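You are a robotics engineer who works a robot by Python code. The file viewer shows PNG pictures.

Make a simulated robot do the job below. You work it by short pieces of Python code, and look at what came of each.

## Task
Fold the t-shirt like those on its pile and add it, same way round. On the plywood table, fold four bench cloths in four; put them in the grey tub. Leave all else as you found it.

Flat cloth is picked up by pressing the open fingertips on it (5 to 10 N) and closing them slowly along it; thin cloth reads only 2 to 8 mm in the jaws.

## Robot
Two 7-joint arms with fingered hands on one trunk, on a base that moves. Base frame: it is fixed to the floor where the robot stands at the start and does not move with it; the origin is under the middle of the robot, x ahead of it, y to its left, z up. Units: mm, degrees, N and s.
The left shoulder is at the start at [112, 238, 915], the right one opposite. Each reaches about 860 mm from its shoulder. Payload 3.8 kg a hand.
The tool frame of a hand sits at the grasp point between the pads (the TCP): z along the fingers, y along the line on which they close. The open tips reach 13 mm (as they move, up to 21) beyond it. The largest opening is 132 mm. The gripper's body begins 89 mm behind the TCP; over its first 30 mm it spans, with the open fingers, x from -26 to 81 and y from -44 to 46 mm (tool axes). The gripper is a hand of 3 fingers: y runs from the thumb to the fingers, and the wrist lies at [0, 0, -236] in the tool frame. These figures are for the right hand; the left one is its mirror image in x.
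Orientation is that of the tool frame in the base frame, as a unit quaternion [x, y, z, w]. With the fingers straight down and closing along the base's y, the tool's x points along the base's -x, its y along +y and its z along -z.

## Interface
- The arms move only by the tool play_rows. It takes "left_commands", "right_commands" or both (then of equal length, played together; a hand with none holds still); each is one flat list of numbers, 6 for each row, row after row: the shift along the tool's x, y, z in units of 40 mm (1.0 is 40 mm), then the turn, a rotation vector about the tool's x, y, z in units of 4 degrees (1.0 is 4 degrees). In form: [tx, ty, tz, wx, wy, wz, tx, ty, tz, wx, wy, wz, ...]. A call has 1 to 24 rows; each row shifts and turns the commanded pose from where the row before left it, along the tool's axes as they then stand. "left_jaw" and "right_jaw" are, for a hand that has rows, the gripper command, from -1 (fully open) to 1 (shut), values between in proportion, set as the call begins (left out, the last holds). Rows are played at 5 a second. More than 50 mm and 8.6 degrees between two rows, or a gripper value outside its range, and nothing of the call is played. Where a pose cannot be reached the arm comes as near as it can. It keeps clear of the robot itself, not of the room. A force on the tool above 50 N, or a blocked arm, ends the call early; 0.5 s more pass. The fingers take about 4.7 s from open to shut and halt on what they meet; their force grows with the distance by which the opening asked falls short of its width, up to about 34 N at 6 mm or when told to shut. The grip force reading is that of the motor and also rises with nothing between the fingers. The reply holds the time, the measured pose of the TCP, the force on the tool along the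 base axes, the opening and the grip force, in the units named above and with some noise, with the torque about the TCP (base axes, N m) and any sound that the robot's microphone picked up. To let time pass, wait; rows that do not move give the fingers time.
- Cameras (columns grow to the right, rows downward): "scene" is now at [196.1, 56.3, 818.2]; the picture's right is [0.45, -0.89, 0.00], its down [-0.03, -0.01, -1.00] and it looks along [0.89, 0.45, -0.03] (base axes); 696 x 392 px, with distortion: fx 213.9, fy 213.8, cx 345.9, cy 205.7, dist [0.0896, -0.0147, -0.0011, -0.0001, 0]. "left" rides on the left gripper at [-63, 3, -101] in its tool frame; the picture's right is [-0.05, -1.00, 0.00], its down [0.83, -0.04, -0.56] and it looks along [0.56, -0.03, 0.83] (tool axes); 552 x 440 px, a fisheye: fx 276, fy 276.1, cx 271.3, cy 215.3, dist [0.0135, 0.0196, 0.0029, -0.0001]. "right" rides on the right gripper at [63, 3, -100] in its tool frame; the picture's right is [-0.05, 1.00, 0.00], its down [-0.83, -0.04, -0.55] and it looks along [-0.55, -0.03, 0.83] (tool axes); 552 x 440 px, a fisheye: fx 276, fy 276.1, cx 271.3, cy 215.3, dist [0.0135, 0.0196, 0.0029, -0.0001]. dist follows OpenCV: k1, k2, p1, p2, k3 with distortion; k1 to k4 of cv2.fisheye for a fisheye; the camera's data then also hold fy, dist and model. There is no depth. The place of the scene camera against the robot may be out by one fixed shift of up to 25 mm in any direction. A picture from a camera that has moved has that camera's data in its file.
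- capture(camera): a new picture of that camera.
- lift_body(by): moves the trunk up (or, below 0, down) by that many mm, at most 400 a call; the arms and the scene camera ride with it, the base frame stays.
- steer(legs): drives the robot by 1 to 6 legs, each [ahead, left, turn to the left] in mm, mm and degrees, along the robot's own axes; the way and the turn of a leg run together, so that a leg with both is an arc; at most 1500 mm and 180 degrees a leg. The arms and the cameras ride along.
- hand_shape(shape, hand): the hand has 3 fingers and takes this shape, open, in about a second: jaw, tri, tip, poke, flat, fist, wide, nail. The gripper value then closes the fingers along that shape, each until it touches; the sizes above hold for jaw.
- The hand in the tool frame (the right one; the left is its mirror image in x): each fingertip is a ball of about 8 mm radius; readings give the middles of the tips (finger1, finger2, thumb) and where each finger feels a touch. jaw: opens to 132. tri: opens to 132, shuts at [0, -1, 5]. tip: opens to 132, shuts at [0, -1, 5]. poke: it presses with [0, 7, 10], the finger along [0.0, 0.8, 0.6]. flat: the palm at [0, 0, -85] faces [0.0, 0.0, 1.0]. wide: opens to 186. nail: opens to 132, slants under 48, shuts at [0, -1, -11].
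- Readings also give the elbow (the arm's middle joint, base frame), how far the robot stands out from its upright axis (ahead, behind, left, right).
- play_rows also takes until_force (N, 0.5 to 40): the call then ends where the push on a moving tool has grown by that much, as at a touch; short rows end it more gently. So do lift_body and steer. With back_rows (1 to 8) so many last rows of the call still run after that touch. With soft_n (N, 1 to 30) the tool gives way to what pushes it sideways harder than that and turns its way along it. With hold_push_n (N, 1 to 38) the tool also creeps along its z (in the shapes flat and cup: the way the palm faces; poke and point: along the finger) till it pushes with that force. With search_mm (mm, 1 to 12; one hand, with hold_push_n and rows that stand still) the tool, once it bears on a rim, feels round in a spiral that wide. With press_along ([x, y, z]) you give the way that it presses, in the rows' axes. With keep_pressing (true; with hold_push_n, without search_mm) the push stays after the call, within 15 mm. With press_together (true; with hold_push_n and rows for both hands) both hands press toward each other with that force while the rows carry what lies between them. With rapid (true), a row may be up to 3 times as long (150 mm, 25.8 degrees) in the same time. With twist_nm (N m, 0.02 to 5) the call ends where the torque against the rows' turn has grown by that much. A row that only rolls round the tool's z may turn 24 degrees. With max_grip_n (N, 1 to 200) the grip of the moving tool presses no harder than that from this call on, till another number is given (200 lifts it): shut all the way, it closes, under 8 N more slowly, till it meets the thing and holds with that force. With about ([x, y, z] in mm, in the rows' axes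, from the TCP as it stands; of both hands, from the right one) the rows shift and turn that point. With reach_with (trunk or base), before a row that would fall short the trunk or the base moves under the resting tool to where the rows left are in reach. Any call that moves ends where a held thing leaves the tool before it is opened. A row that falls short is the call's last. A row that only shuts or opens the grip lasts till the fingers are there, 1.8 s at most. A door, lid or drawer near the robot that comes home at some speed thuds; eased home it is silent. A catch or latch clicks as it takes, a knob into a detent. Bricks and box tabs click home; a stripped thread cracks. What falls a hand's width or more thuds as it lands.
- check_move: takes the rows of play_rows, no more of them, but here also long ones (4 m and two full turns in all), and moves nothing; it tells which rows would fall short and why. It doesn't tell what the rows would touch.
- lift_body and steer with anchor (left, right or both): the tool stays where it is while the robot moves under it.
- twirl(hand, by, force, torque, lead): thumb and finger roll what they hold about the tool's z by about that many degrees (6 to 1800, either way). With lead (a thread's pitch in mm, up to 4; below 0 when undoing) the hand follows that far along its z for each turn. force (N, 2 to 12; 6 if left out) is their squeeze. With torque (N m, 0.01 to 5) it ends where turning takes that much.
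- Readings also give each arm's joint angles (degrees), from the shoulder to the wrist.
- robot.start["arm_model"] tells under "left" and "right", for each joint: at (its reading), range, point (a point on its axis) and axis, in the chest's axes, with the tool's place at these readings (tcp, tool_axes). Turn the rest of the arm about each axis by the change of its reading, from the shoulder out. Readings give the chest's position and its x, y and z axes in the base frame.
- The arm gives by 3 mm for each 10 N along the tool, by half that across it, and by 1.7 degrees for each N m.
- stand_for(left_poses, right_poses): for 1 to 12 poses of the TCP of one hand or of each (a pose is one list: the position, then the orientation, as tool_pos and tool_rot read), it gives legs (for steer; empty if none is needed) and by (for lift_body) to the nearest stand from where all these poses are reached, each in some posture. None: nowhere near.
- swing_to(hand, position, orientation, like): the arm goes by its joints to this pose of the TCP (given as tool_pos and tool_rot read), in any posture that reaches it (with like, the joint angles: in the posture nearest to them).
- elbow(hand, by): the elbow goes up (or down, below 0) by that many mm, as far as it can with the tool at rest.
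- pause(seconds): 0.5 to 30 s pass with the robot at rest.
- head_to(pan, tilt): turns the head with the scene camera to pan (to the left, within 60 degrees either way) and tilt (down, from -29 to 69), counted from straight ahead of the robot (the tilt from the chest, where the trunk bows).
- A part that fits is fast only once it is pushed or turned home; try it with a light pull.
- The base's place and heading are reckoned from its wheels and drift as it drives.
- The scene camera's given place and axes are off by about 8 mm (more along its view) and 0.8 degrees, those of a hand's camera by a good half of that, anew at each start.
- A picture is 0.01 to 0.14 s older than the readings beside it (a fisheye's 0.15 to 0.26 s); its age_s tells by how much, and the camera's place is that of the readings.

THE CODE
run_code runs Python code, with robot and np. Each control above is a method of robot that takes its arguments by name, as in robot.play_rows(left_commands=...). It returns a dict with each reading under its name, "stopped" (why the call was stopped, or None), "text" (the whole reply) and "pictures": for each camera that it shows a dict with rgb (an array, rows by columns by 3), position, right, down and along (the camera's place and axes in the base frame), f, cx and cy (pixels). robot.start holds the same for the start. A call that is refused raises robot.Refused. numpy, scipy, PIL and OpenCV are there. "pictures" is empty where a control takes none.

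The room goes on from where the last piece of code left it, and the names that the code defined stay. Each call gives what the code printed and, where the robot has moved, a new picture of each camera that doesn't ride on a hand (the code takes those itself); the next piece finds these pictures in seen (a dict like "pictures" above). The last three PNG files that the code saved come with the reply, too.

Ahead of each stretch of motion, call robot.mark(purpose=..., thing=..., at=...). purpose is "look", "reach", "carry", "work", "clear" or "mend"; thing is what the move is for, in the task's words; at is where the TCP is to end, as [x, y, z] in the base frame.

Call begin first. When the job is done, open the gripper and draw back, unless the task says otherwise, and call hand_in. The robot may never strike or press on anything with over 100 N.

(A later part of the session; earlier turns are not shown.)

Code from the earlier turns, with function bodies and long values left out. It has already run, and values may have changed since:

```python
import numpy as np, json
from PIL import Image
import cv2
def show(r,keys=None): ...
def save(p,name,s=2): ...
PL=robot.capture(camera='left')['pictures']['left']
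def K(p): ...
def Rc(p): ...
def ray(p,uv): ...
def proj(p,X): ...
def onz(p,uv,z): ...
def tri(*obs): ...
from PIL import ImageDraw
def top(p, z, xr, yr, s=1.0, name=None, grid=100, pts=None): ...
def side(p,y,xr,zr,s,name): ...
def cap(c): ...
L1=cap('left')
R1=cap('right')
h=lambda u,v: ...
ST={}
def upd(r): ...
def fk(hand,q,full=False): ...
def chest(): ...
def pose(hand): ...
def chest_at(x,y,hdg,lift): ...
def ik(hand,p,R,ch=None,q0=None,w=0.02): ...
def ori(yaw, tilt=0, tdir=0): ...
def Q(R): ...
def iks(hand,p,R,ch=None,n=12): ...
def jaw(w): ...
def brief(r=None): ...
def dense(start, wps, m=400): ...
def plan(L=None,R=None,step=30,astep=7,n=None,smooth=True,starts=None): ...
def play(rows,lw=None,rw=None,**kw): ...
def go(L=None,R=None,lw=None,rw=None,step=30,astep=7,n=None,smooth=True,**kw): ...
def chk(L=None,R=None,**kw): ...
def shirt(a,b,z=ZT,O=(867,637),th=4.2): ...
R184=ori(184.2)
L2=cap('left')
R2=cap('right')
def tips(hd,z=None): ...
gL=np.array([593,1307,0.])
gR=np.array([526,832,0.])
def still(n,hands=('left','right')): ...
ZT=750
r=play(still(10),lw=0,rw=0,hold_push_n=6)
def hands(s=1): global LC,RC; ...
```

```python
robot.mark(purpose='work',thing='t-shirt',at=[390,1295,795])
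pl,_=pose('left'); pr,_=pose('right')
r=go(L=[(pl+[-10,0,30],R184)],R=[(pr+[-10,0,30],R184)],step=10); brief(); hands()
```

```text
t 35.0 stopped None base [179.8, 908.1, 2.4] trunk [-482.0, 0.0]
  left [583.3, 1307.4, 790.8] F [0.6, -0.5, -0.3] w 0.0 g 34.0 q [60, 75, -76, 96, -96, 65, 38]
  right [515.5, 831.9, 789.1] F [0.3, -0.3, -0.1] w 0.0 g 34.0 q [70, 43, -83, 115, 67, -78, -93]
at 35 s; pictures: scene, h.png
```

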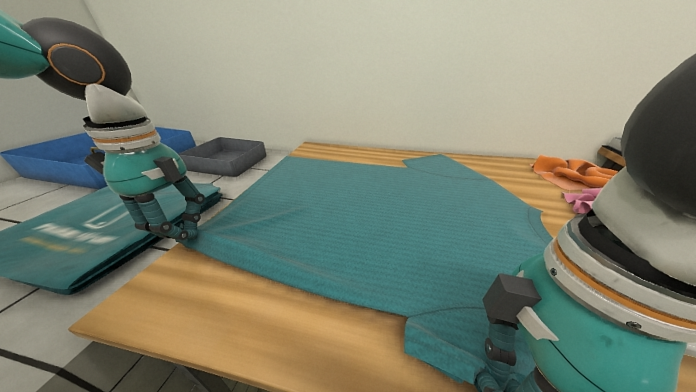

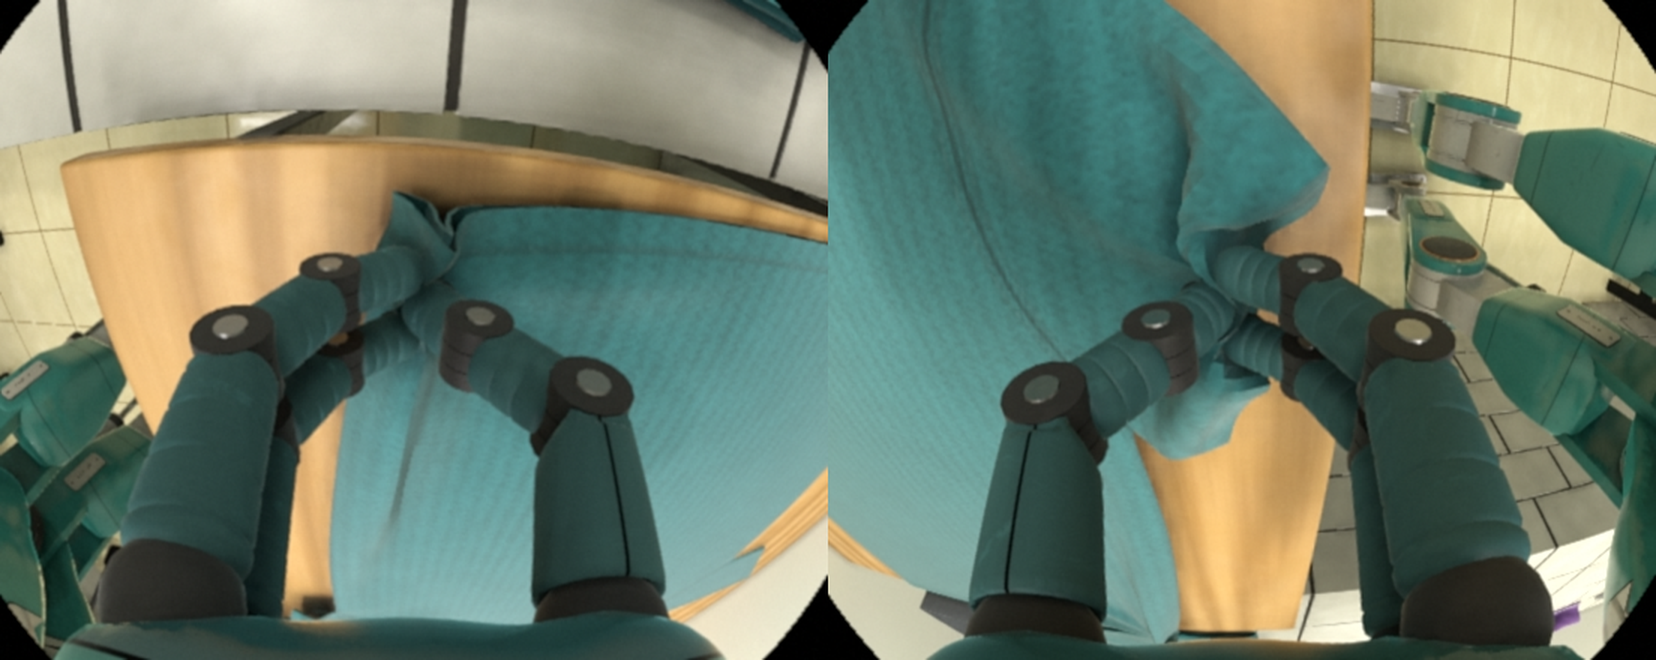

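```python
r=upd(robot.steer(legs=[[-180,-10,0]])); brief(); hands()
S=cap('scene'); save(S,'s.png'); top(S,ZT,(250,1300),(330,1450),0.9,'t.png')
```

```text
t 37.1 stopped None base [-5.5, 889.9, 2.7] trunk [-482.0, -1.0]
  left [399.1, 1291.3, 791.1] F [0.3, -0.2, -0.4] w 0.0 g 33.7 q [60, 75, -76, 96, -96, 65, 38]
  right [333.5, 816.2, 789.5] F [-0.1, 0.1, 0.0] w 0.0 g 34.1 q [70, 43, -83, 115, 67, -78, -93]
at 39 s; pictures: scene, h.png, s.png, t.png
```

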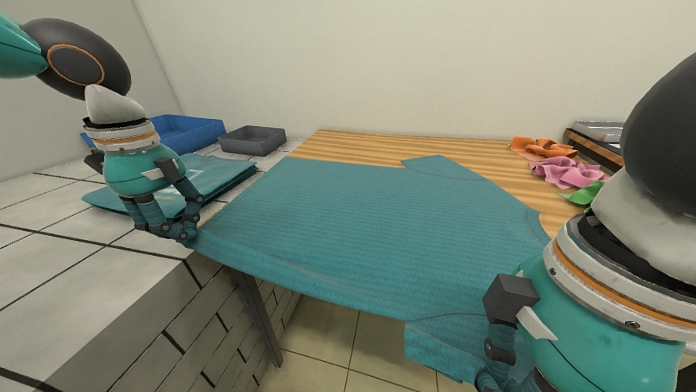

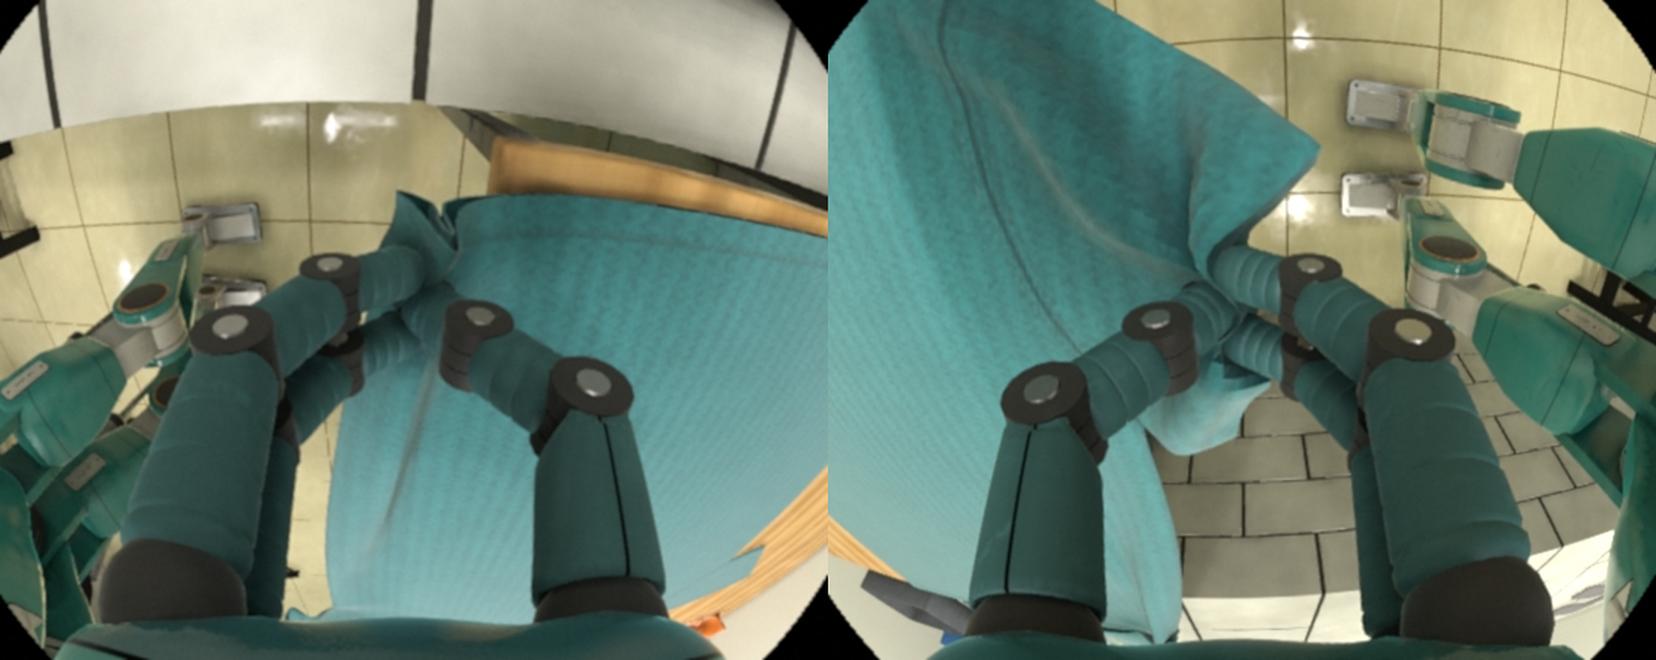

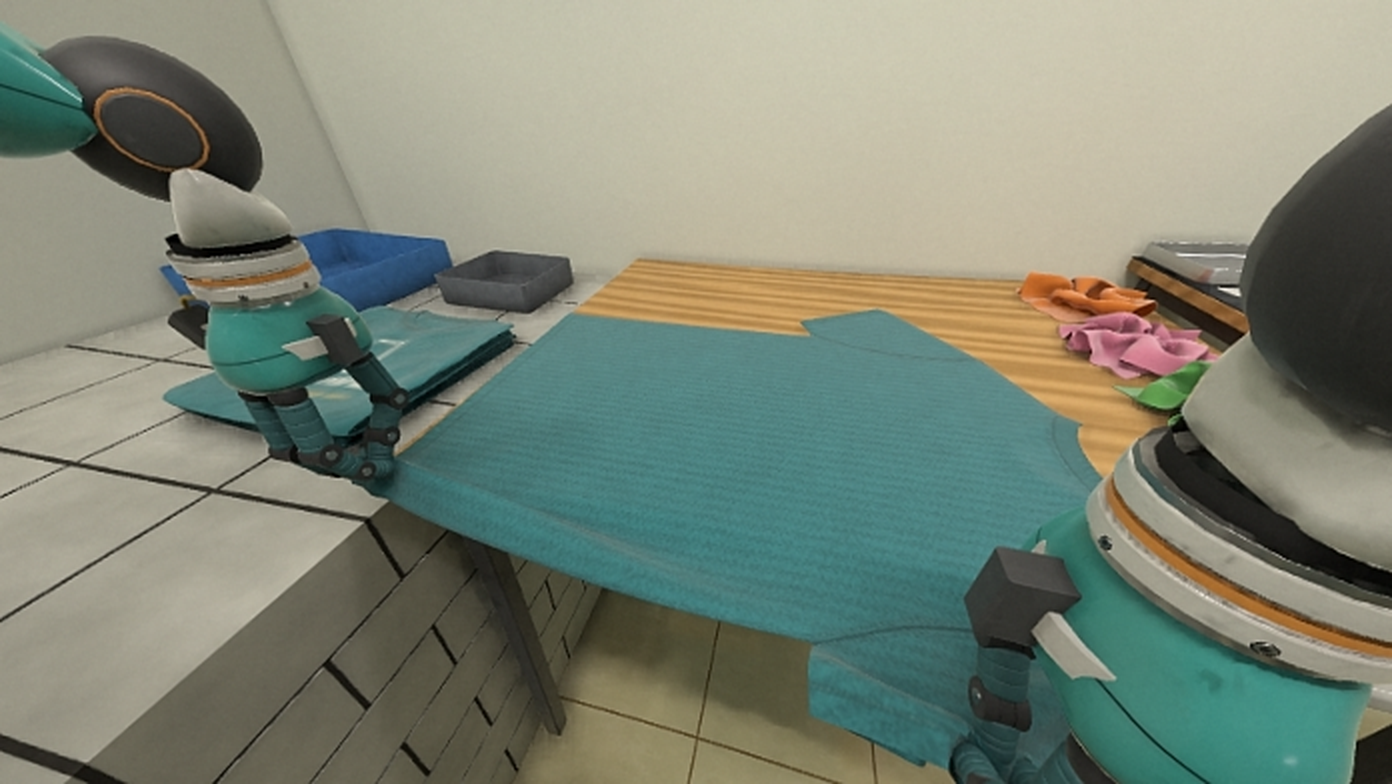

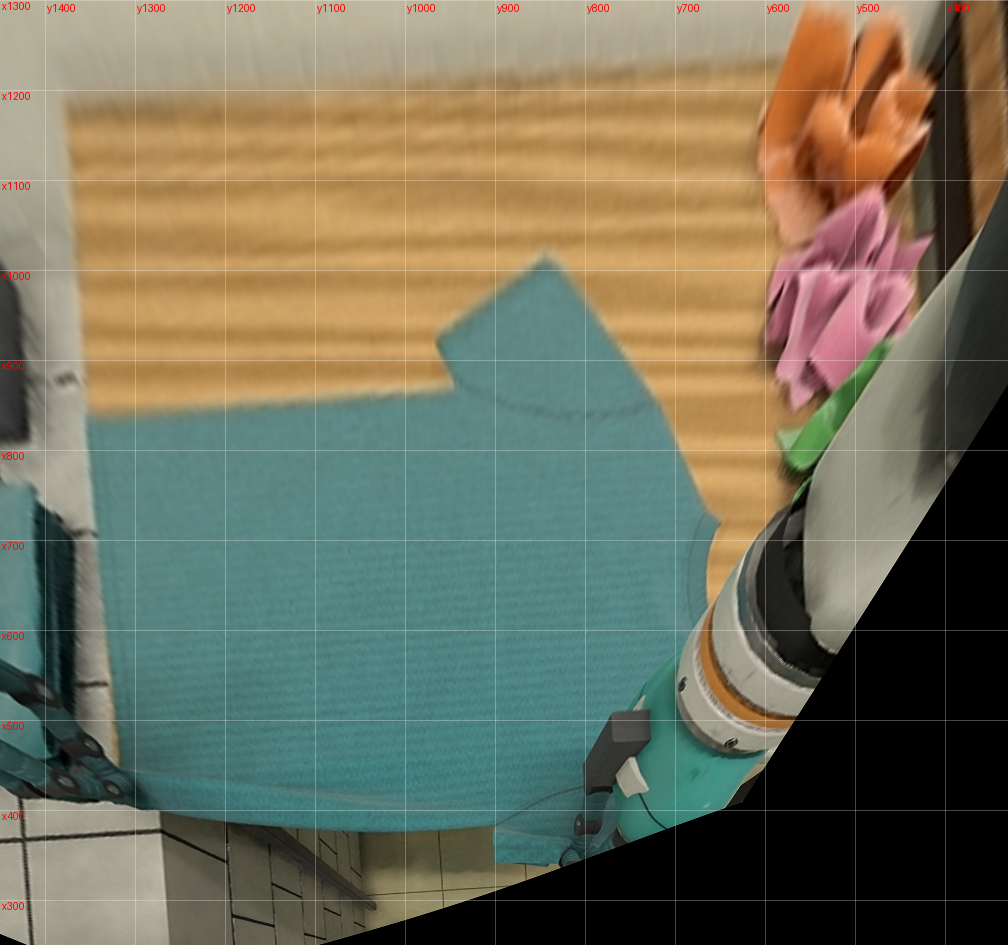

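```python
def front(p,base,xrel,yr,zr,s,name):
    bx,by,hd=base; t=np.radians(hd)
    ys=np.arange(yr[0],yr[1],1/s); zs=np.arange(zr[1],zr[0],-1/s)
    Zg,Yg=np.meshgrid(zs,ys,indexing='ij')
    X=np.c_[bx+xrel*np.cos(t)-Yg.ravel()*np.sin(t),by+xrel*np.sin(t)+Yg.ravel()*np.cos(t),Zg.ravel()]
    uv=proj(p,X).astype(np.float32).reshape(*Yg.shape,2)
    I=Image.fromarray(cv2.remap(p['rgb'],uv[...,0],uv[...,1],cv2.INTER_CUBIC)); D=ImageDraw.Draw(I,'RGBA')
    for x in range(yr[0],yr[1],100): D.line([((x-yr[0])*s,0),((x-yr[0])*s,I.height)],fill=(255,255,255,90)); D.text(((x-yr[0])*s,0),str(x),fill='red')
    for z in range(zr[0],zr[1],100): D.line([(0,(zr[1]-z)*s),(I.width,(zr[1]-z)*s)],fill=(255,255,255,90)); D.text((0,(zr[1]-z)*s),str(z),fill='red')
    I.save(name)
front(R2,(179.8,908.1,2.4),0,(-400,400),(0,1000),0.7,'f1.png')
front(PL,(-1.2,-0.5,0),0,(-400,400),(0,1300),0.6,'f2.png')
print('table NL now',onz(LC,(493/1.5,141/1.5),ZT),'before',onz(L2,h(158,187),ZT))
print(tri((L2,h(62,470)),(LC,(22/1.5,378/1.5))))
```

```text
table NL now [[ 423.00093779 1337.27242533  750.        ]] before [[ 435.25200592 1334.83884176  750.        ]]
(array([ 673.2, 1498.2, 1037.9]), [array([-10031., -10235.]), array([-10014.7, -10252. ])])
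at 39 s; pictures: f1.png, f2.png
```

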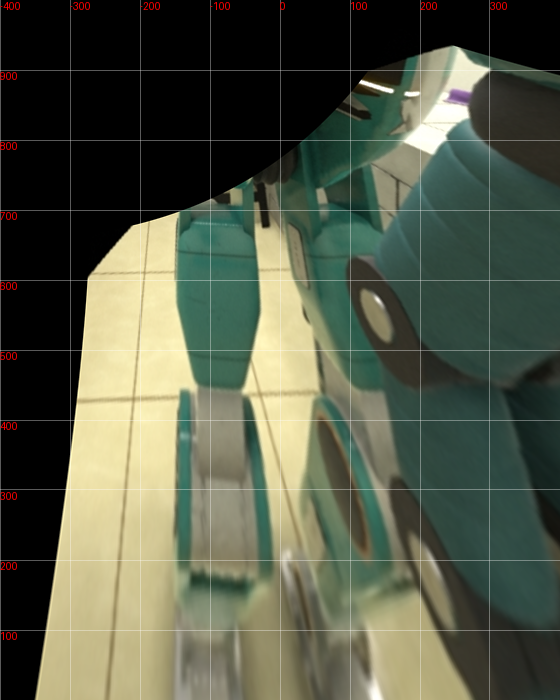

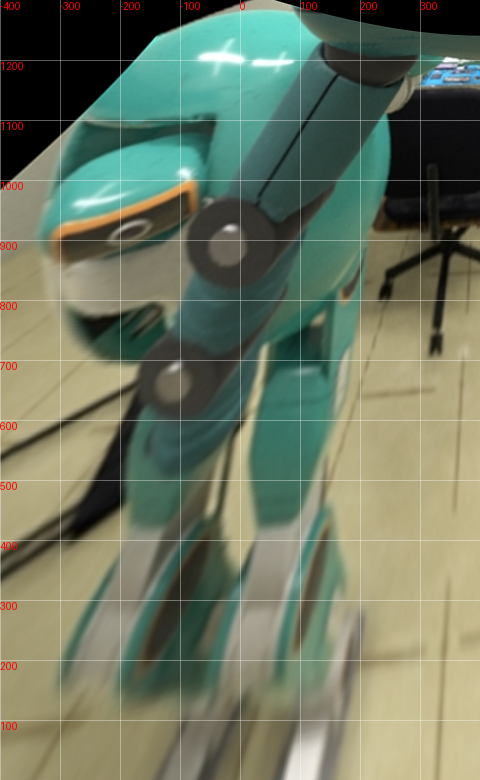

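```python
ua=np.array([np.cos(np.radians(4.6)),np.sin(np.radians(4.6)),0]); ub=np.array([-ua[1],ua[0],0]); uz=np.array([0,0,1.])
pl,_=pose('left'); pr,_=pose('right')
cL=np.array([*(pl+62*ua)[:2],763]); cR=np.array([*(pr+167*ua)[:2],763])
robot.mark(purpose='work',thing='t-shirt',at=(cR+167*ua+15*uz).tolist())
L=[(cL+a*ua+z*uz,R184) for a,z in((-40,48),(0,60),(36,50))]
Rr=[(cR+a*ua+z*uz,R184) for a,z in((-112,110),(0,152),(100,115))]
chk(L,Rr,step=22)
r=go(L,Rr,step=22); brief()
S=cap('scene'); save(S,'s.png'); hands()
```

```text
every row is in reach
left fingertips at the last pose, as now bent (base frame): [[494.0, 1311.0, 810.0], [497.0, 1288.0, 809.0], [506.0, 1300.0, 810.0]]
right fingertips at the last pose, as now bent (base frame): [[599.0, 825.0, 875.0], [597.0, 849.0, 876.0], [610.0, 838.0, 876.0]]
t 43.9 stopped None base [-5.9, 889.9, 2.7] trunk [-482.0, -1.0]
  left [498.0, 1299.9, 813.0] F [0.1, -0.3, -0.1] w 0.0 g 34.1 q [67, 62, -73, 71, -92, 72, 24]
  right [601.3, 837.4, 879.6] F [-0.5, -0.2, 0.1] w 0.0 g 33.9 q [87, 21, -72, 40, 85, -83, -145]
at 45 s; pictures: scene, s.png, h.png
```

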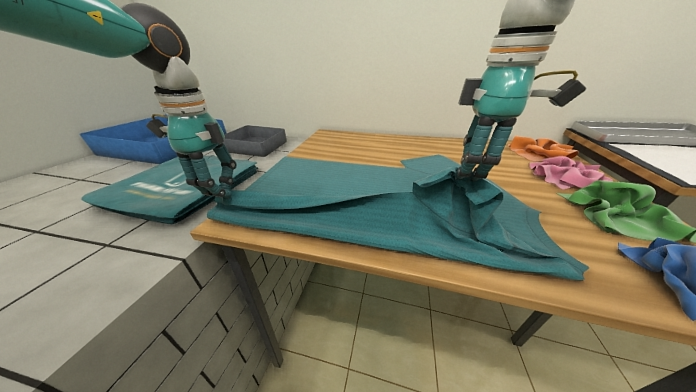

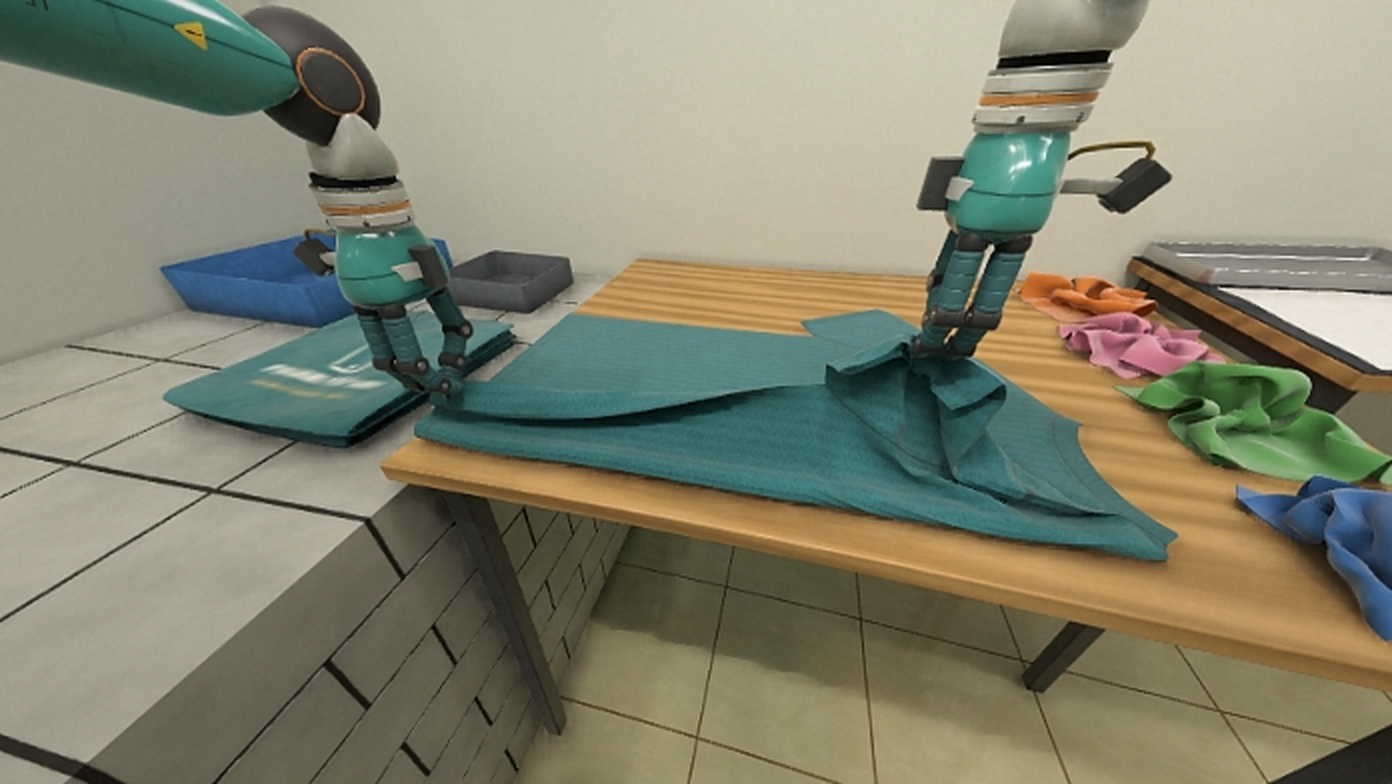

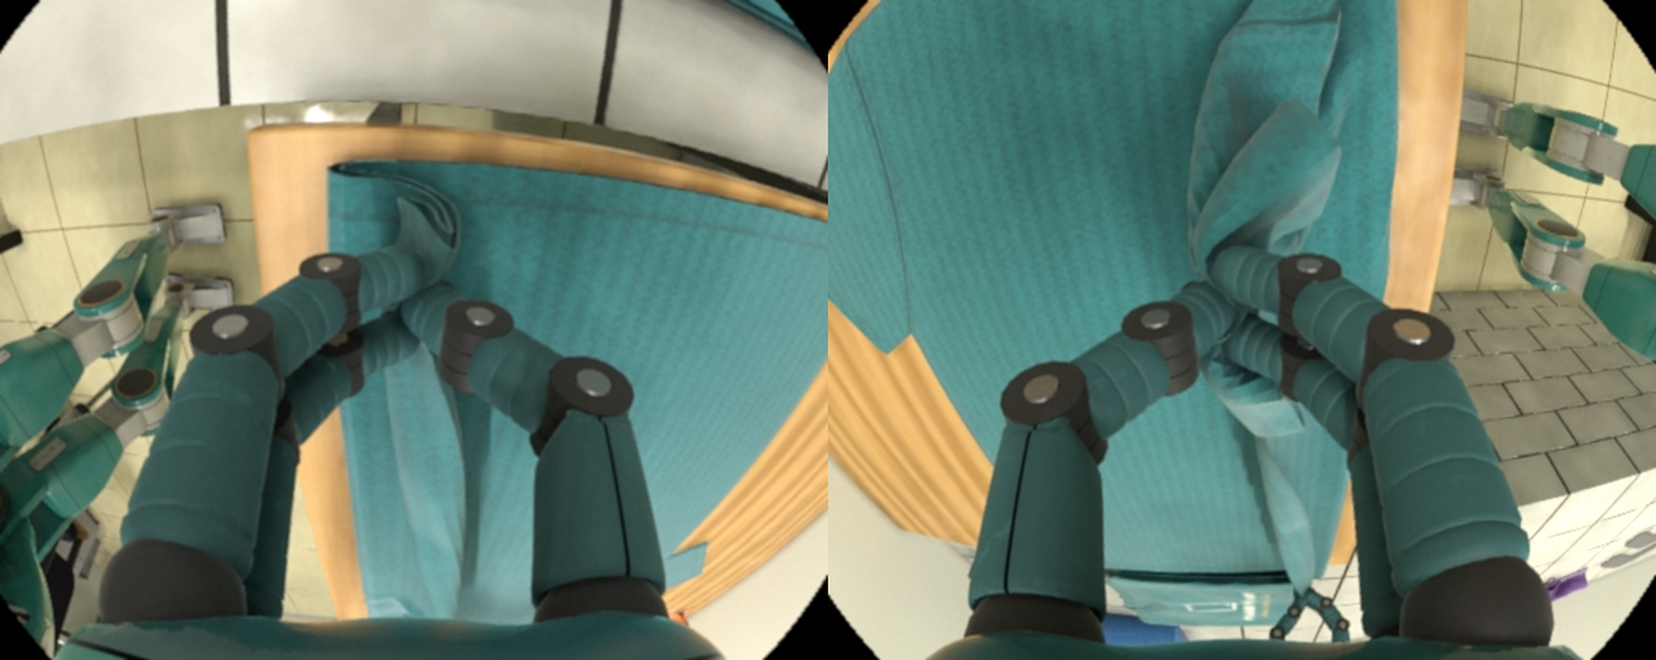

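```python
def leg(x,y,hd=None):
    bx,by,bh=ST['robot x, y, heading']; t=np.radians(bh); d=np.array([x-bx,y-by])
    dh=0 if hd is None else hd-bh
    # an arc: chord is turned by half the turn
    tt=t+np.radians(dh)/2; k=1 if abs(dh)<1e-3 else (np.radians(dh)/2)/np.sin(np.radians(dh)/2)
    return [float(k*(d[0]*np.cos(tt)+d[1]*np.sin(tt))),float(k*(-d[0]*np.sin(tt)+d[1]*np.cos(tt))),float(dh)]
L3,R3,S3=LC,RC,S
r=upd(robot.steer(legs=[leg(245,1040)],anchor='both')); brief(); print(ST['stands out'])
hands()
print('table NL',onz(L3,(248/1.5,128/1.5),ZT))
top(LC,ZT,(380,900),(1100,1400),2,'t.png',grid=50)
top(RC,ZT,(400,1000),(560,1100),1.6,'t2.png',grid=50)
```

```text
t 51.8 stopped None base [241.4, 1045.4, 2.4] trunk [-482.0, 0.0]
  left [493.8, 1301.9, 812.5] F [0.5, -0.1, -0.1] w 0.0 g 33.9 q [56, 75, -78, 137, -117, 73, 80]
  right [594.7, 839.8, 878.3] F [-0.1, -0.2, 0.1] w 0.0 g 33.8 q [71, 70, -74, 127, 80, -78, -109]
[400.0, 280.0, 580.0, 560.0]
table NL [[ 430.32570464 1338.1567599   750.        ]]
at 52 s; pictures: scene, h.png, t.png, t2.png
```

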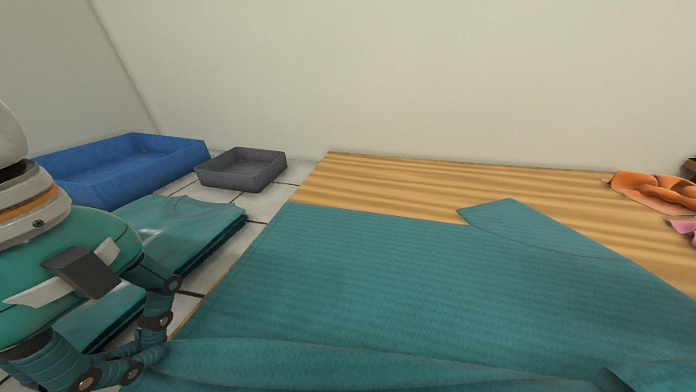

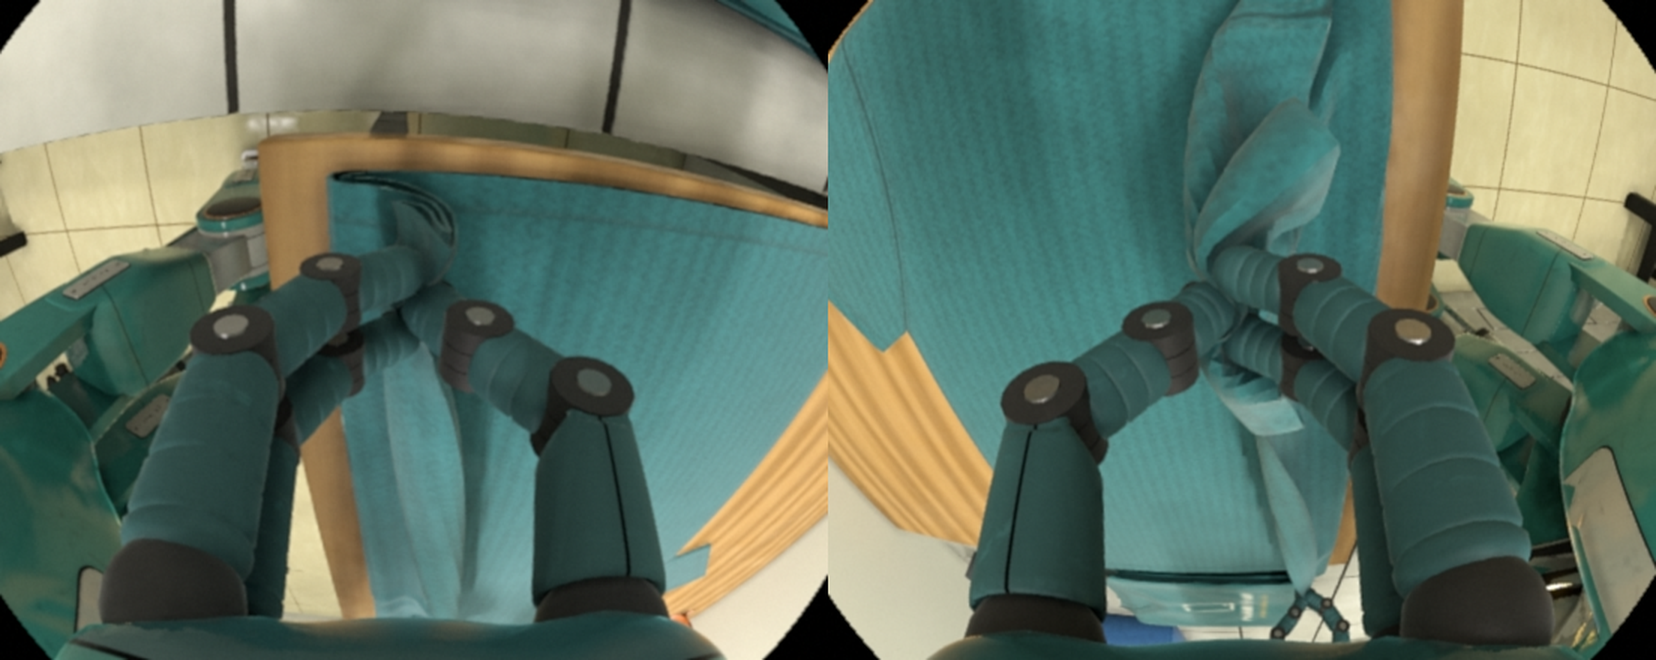

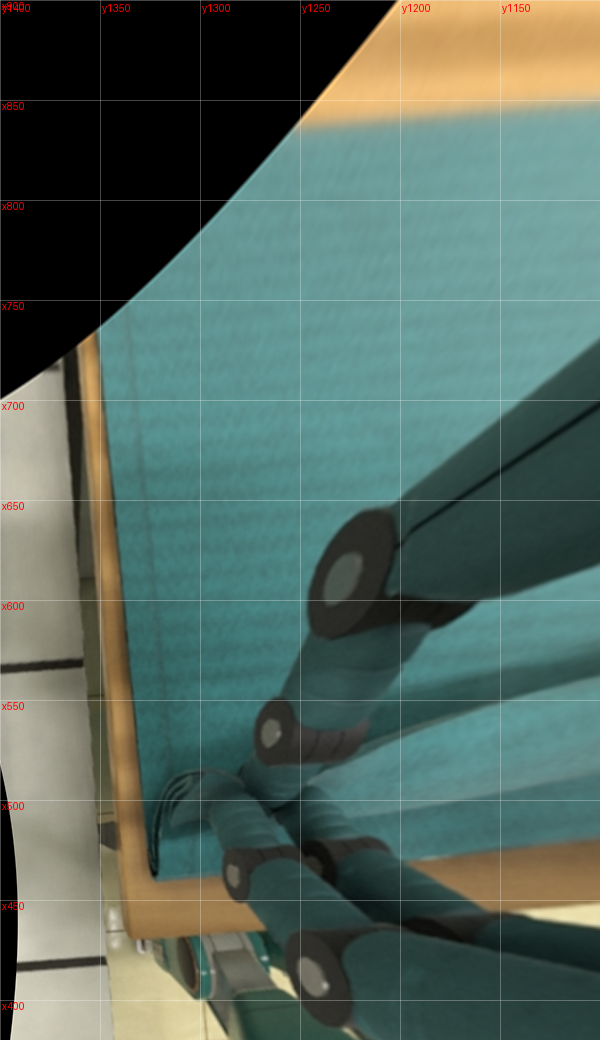

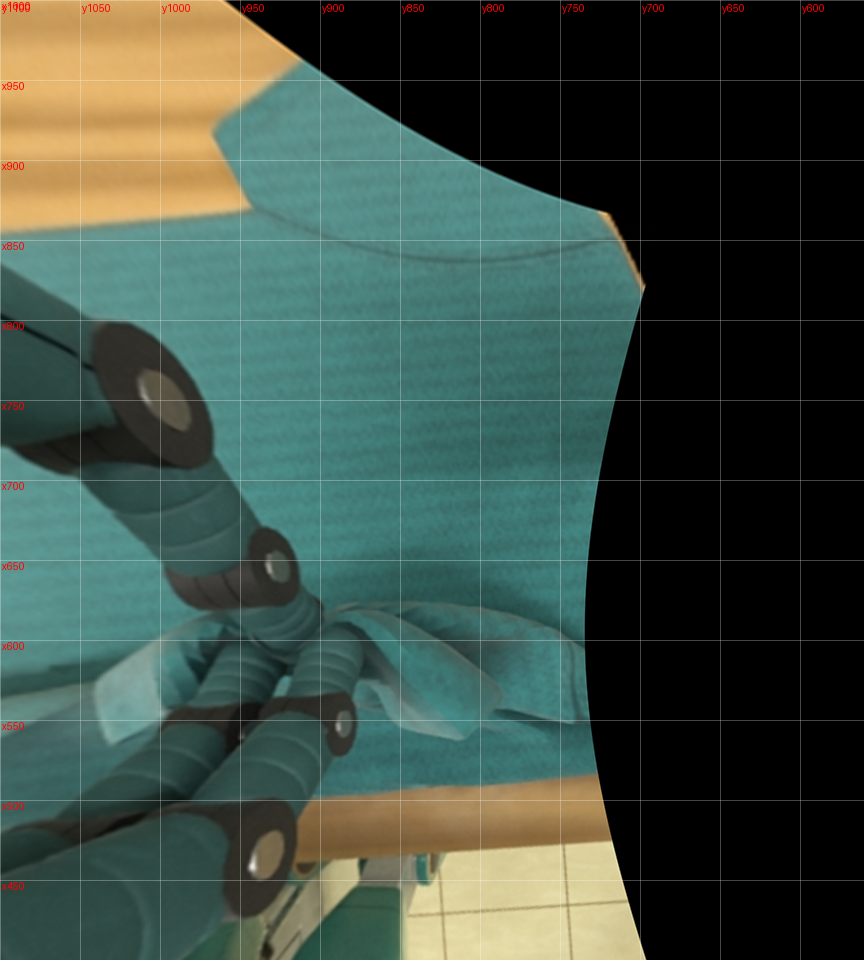

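```python
Rt=ori(184.4,45,184.4); Rh=ori(184.4,25,184.4)
eL=np.array([519,1303,787.]); eR=np.array([660,843,787.])
L=[(np.array([508,1302,808.]),Rh),(eL,Rt)]; Rr=[(np.array([635,841,845.]),Rh),(eR,Rt)]
print(ik('left',eL,Rt),ik('right',eR,Rt)); chk(L,Rr,step=15,astep=5)
```

```text
(array([ 57.,  51., -71.,  85., -77., 101.,  46.]), 0.0) (array([  70.,   28.,  -73.,   39.,   97., -111., -158.]), 0.1)
every row is in reach
left fingertips at the last pose, as now bent (base frame): [[513.0, 1314.0, 790.0], [515.0, 1290.0, 789.0], [522.0, 1303.0, 783.0]]
right fingertips at the last pose, as now bent (base frame): [[656.0, 831.0, 789.0], [654.0, 855.0, 790.0], [663.0, 843.0, 782.0]]
at 52 s; pictures: scene
```

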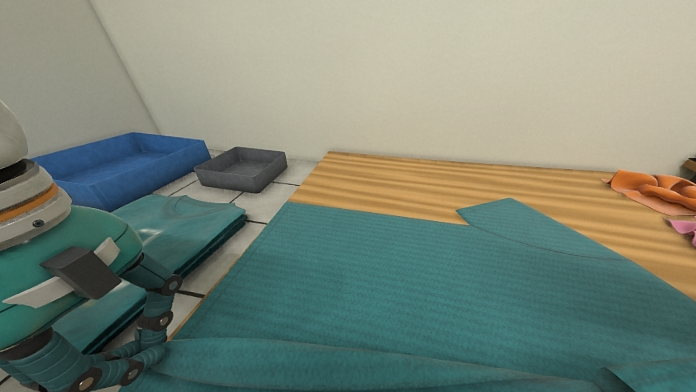

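```python
r=go(L,Rr,step=15,astep=5); brief()
r=upd(robot.head_to(pan=0,tilt=58))
hands(); S=cap('scene'); save(S,'s.png')
```

```text
t 55.5 stopped None base [241.4, 1045.4, 2.4] trunk [-482.0, 0.0]
  left [519.6, 1302.6, 791.0] F [-0.2, -0.3, -0.2] w 0.0 g 34.0 q [62, 53, -79, 86, -72, 96, 45]
  right [659.8, 843.0, 790.7] F [-0.5, 1.0, 0.8] w 0.0 g 33.7 q [72, 29, -81, 40, 104, -108, -157]
at 57 s; pictures: scene, h.png, s.png
```

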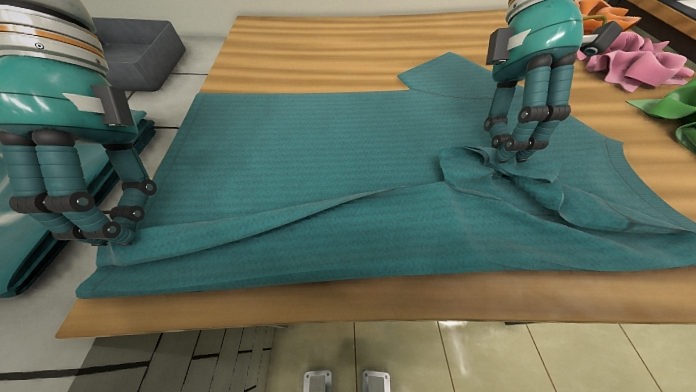

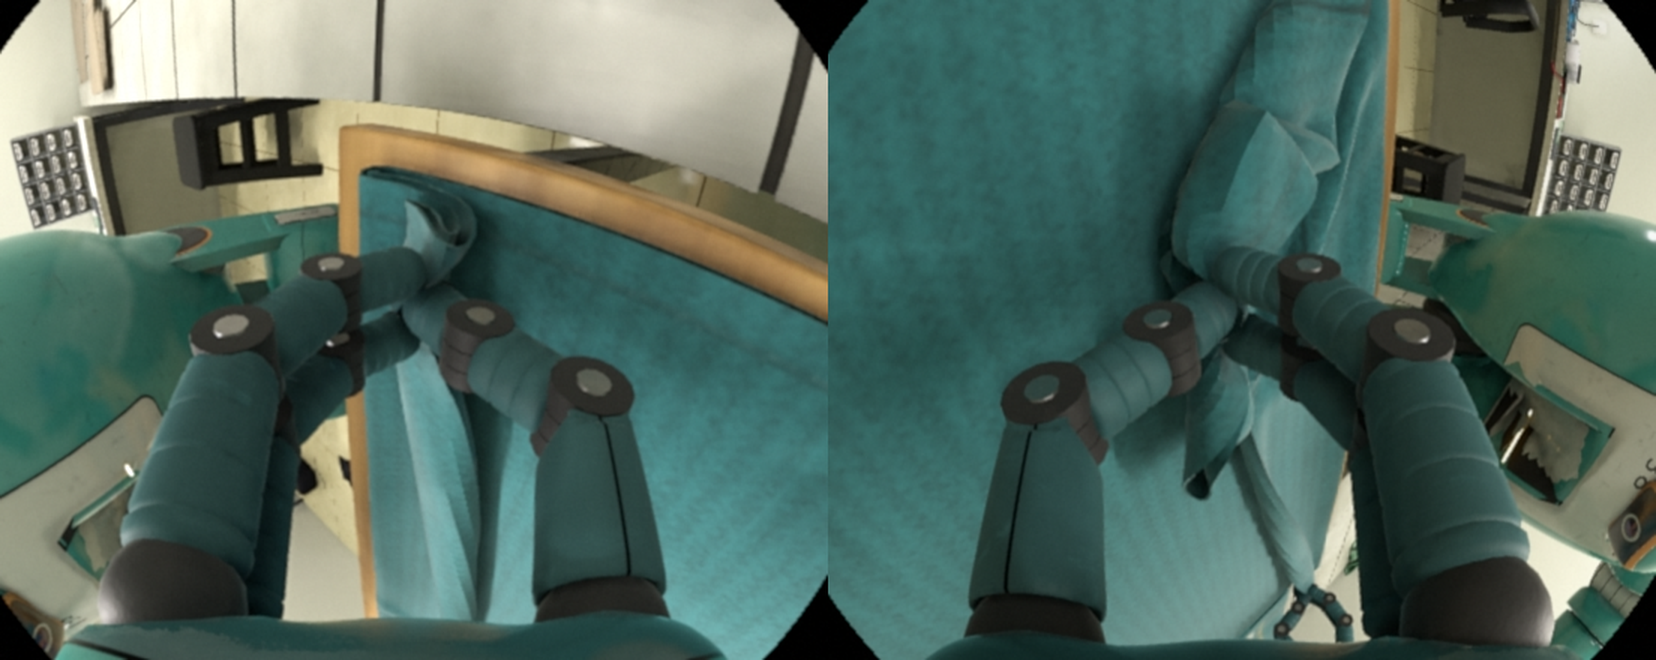

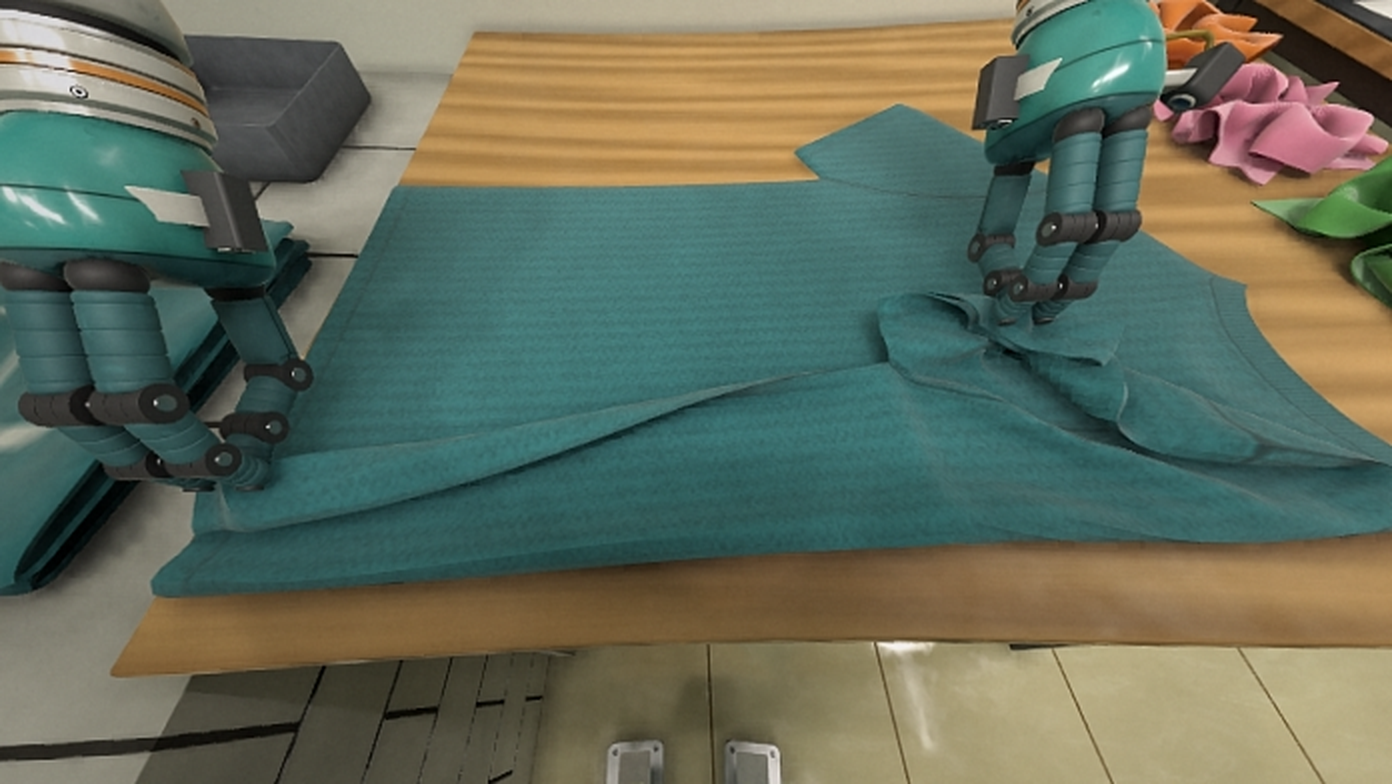

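```python
robot.mark(purpose='clear',thing='t-shirt',at=[760,860,860])
play(still(5),lw=30,rw=30)
pl,_=pose('left'); pr,_=pose('right')
L=[(pl+60*ua+0*uz,Rh),(pl+130*ua+70*uz,R184)]; Rr=[(pr+60*ua+0*uz,Rh),(pr+120*ua+70*uz,R184)]
r=go(L,Rr,step=18,astep=5); brief()
hands(); S=cap('scene'); save(S,'s.png')
```

```text
t 61.2 stopped None base [241.5, 1045.4, 2.4] trunk [-482.0, 0.0]
  left [649.2, 1312.7, 861.4] F [0.3, 0.1, -0.1] w 30.1 g 0.0 q [70, 67, -73, 109, -97, 77, 58]
  right [779.2, 853.2, 860.5] F [-0.2, -0.1, 0.0] w 30.8 g 0.0 q [79, 51, -77, 80, 87, -78, -137]
at 61 s; pictures: scene, h.png, s.png
```

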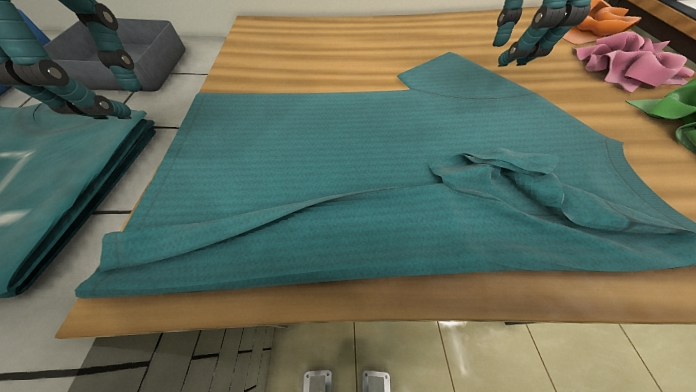

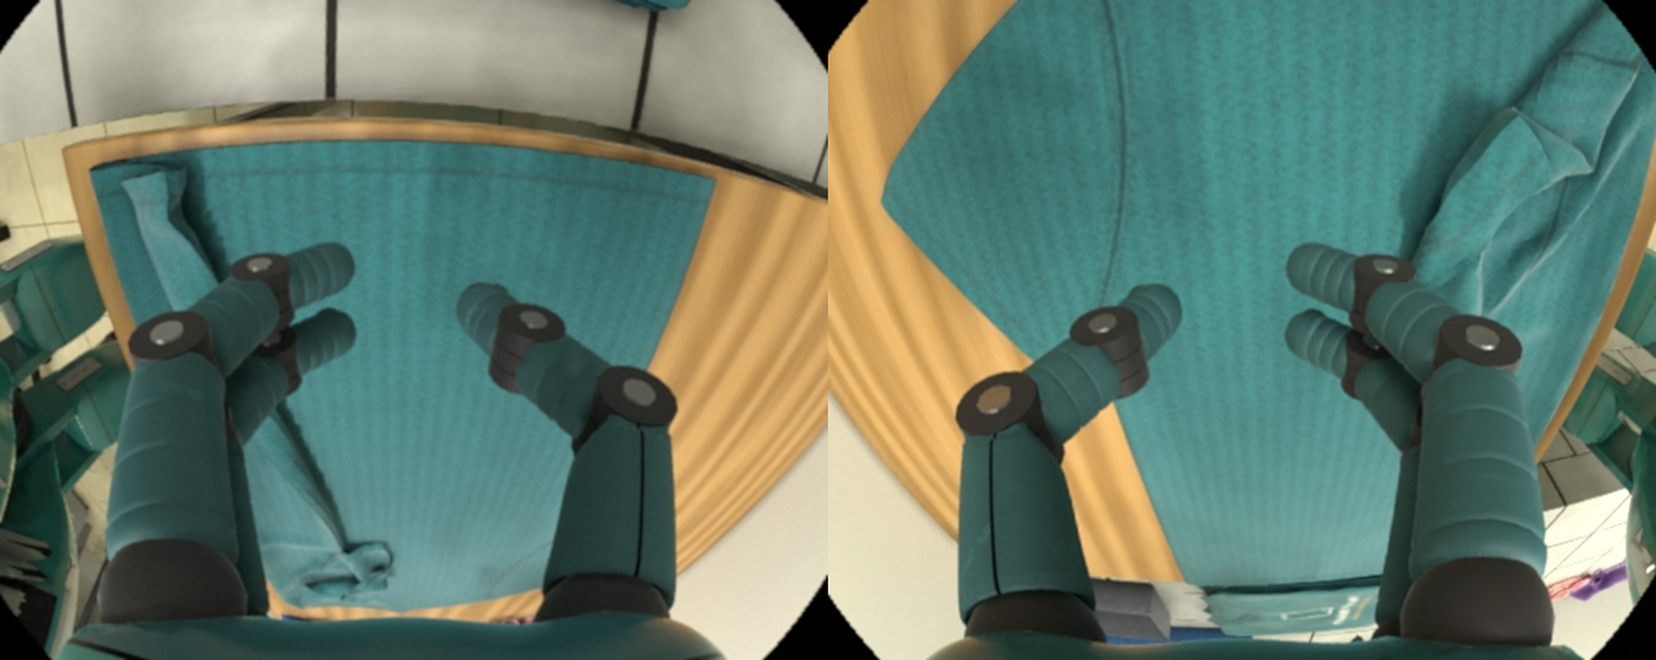

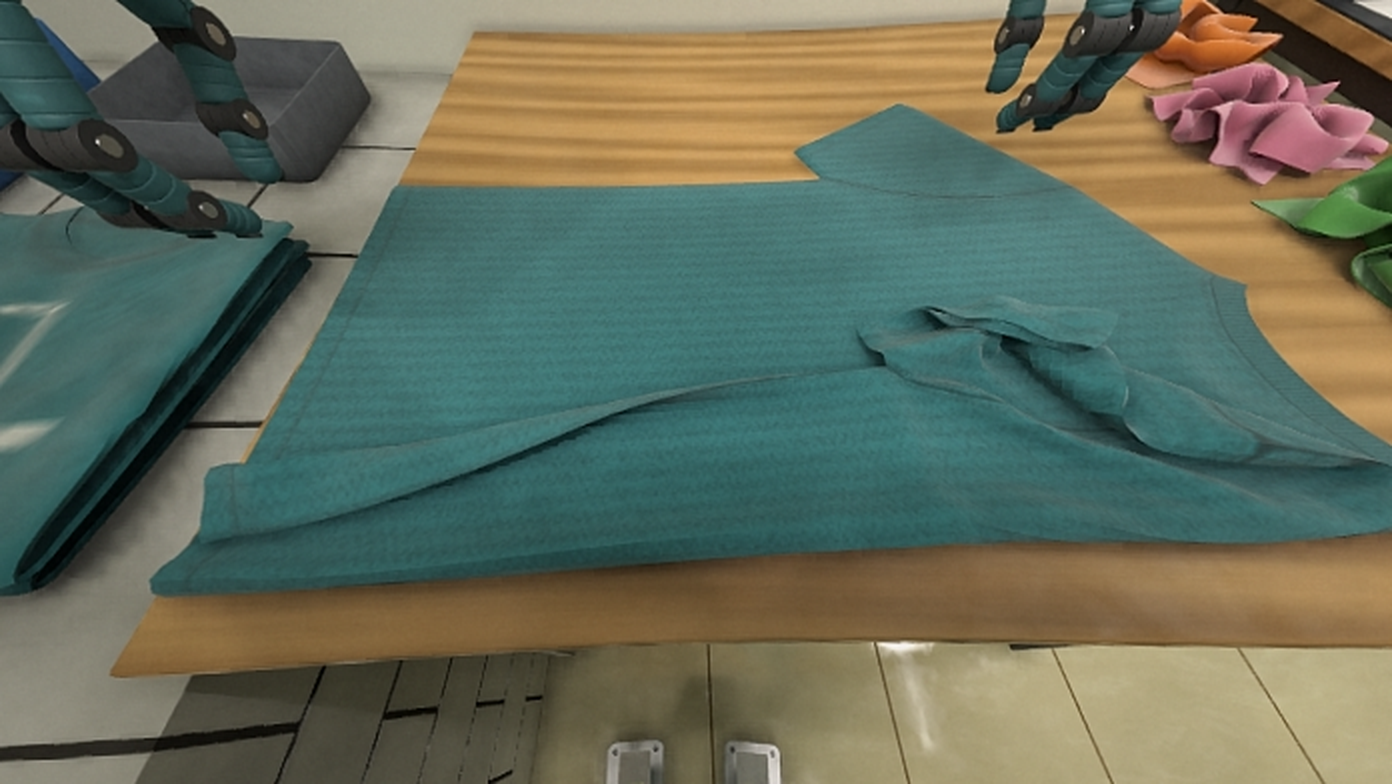

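```python
top(S,760,(420,1050),(580,1400),1.6,'t.png',grid=50)
Image.fromarray(S['rgb']).crop((400,120,696,290)).resize((1480,850),Image.LANCZOS).save('c.png')
top(RC,765,(480,800),(600,1000),3,'t2.png',grid=50)
print('hem curl corner',tri((S,h(199,541)),(LC,(121/1.5,181/1.5))),'curl top',tri((S,h(206,467)),(LC,(183/1.5,168/1.5))))
print('fold corner',tri((S,h(151,585)),(LC,(90/1.5,170/1.5))),'far hem',tri((S,h(394,186)),(LC,(716/1.5,180/1.5))))
print('sleeve tip',tri((S,h(1119,313)),(RC,((1517-828)/1.5,107/1.5))),tri((S,h(1104,349)),(RC,((1592-828)/1.5,170/1.5))))
```

```text
hem curl corner (array([ 491.7, 1314. ,  760.6]), [array([-7.5,  3.1]), array([5.2, 2.4])]) curl top (array([ 532.9, 1324.9,  766.5]), [array([-0.7,  0.3]), array([0.6, 0.3])])
fold corner (array([ 470.5, 1321.3,  761.5]), [array([-8.5,  3.4]), array([5.1, 2.1])]) far hem (array([ 839.3, 1359.4,  742.2]), [array([-0.2,  0.8]), array([1.1, 1.1])])
sleeve tip (array([654.6, 787.1, 785.1]), [array([2.6, 0.2]), array([-2.5,  1.9])]) (array([614.2, 811.5, 796. ]), [array([11.8,  0.8]), array([-10.1,   6.5])])
at 61 s; pictures: t.png, c.png, t2.png
```

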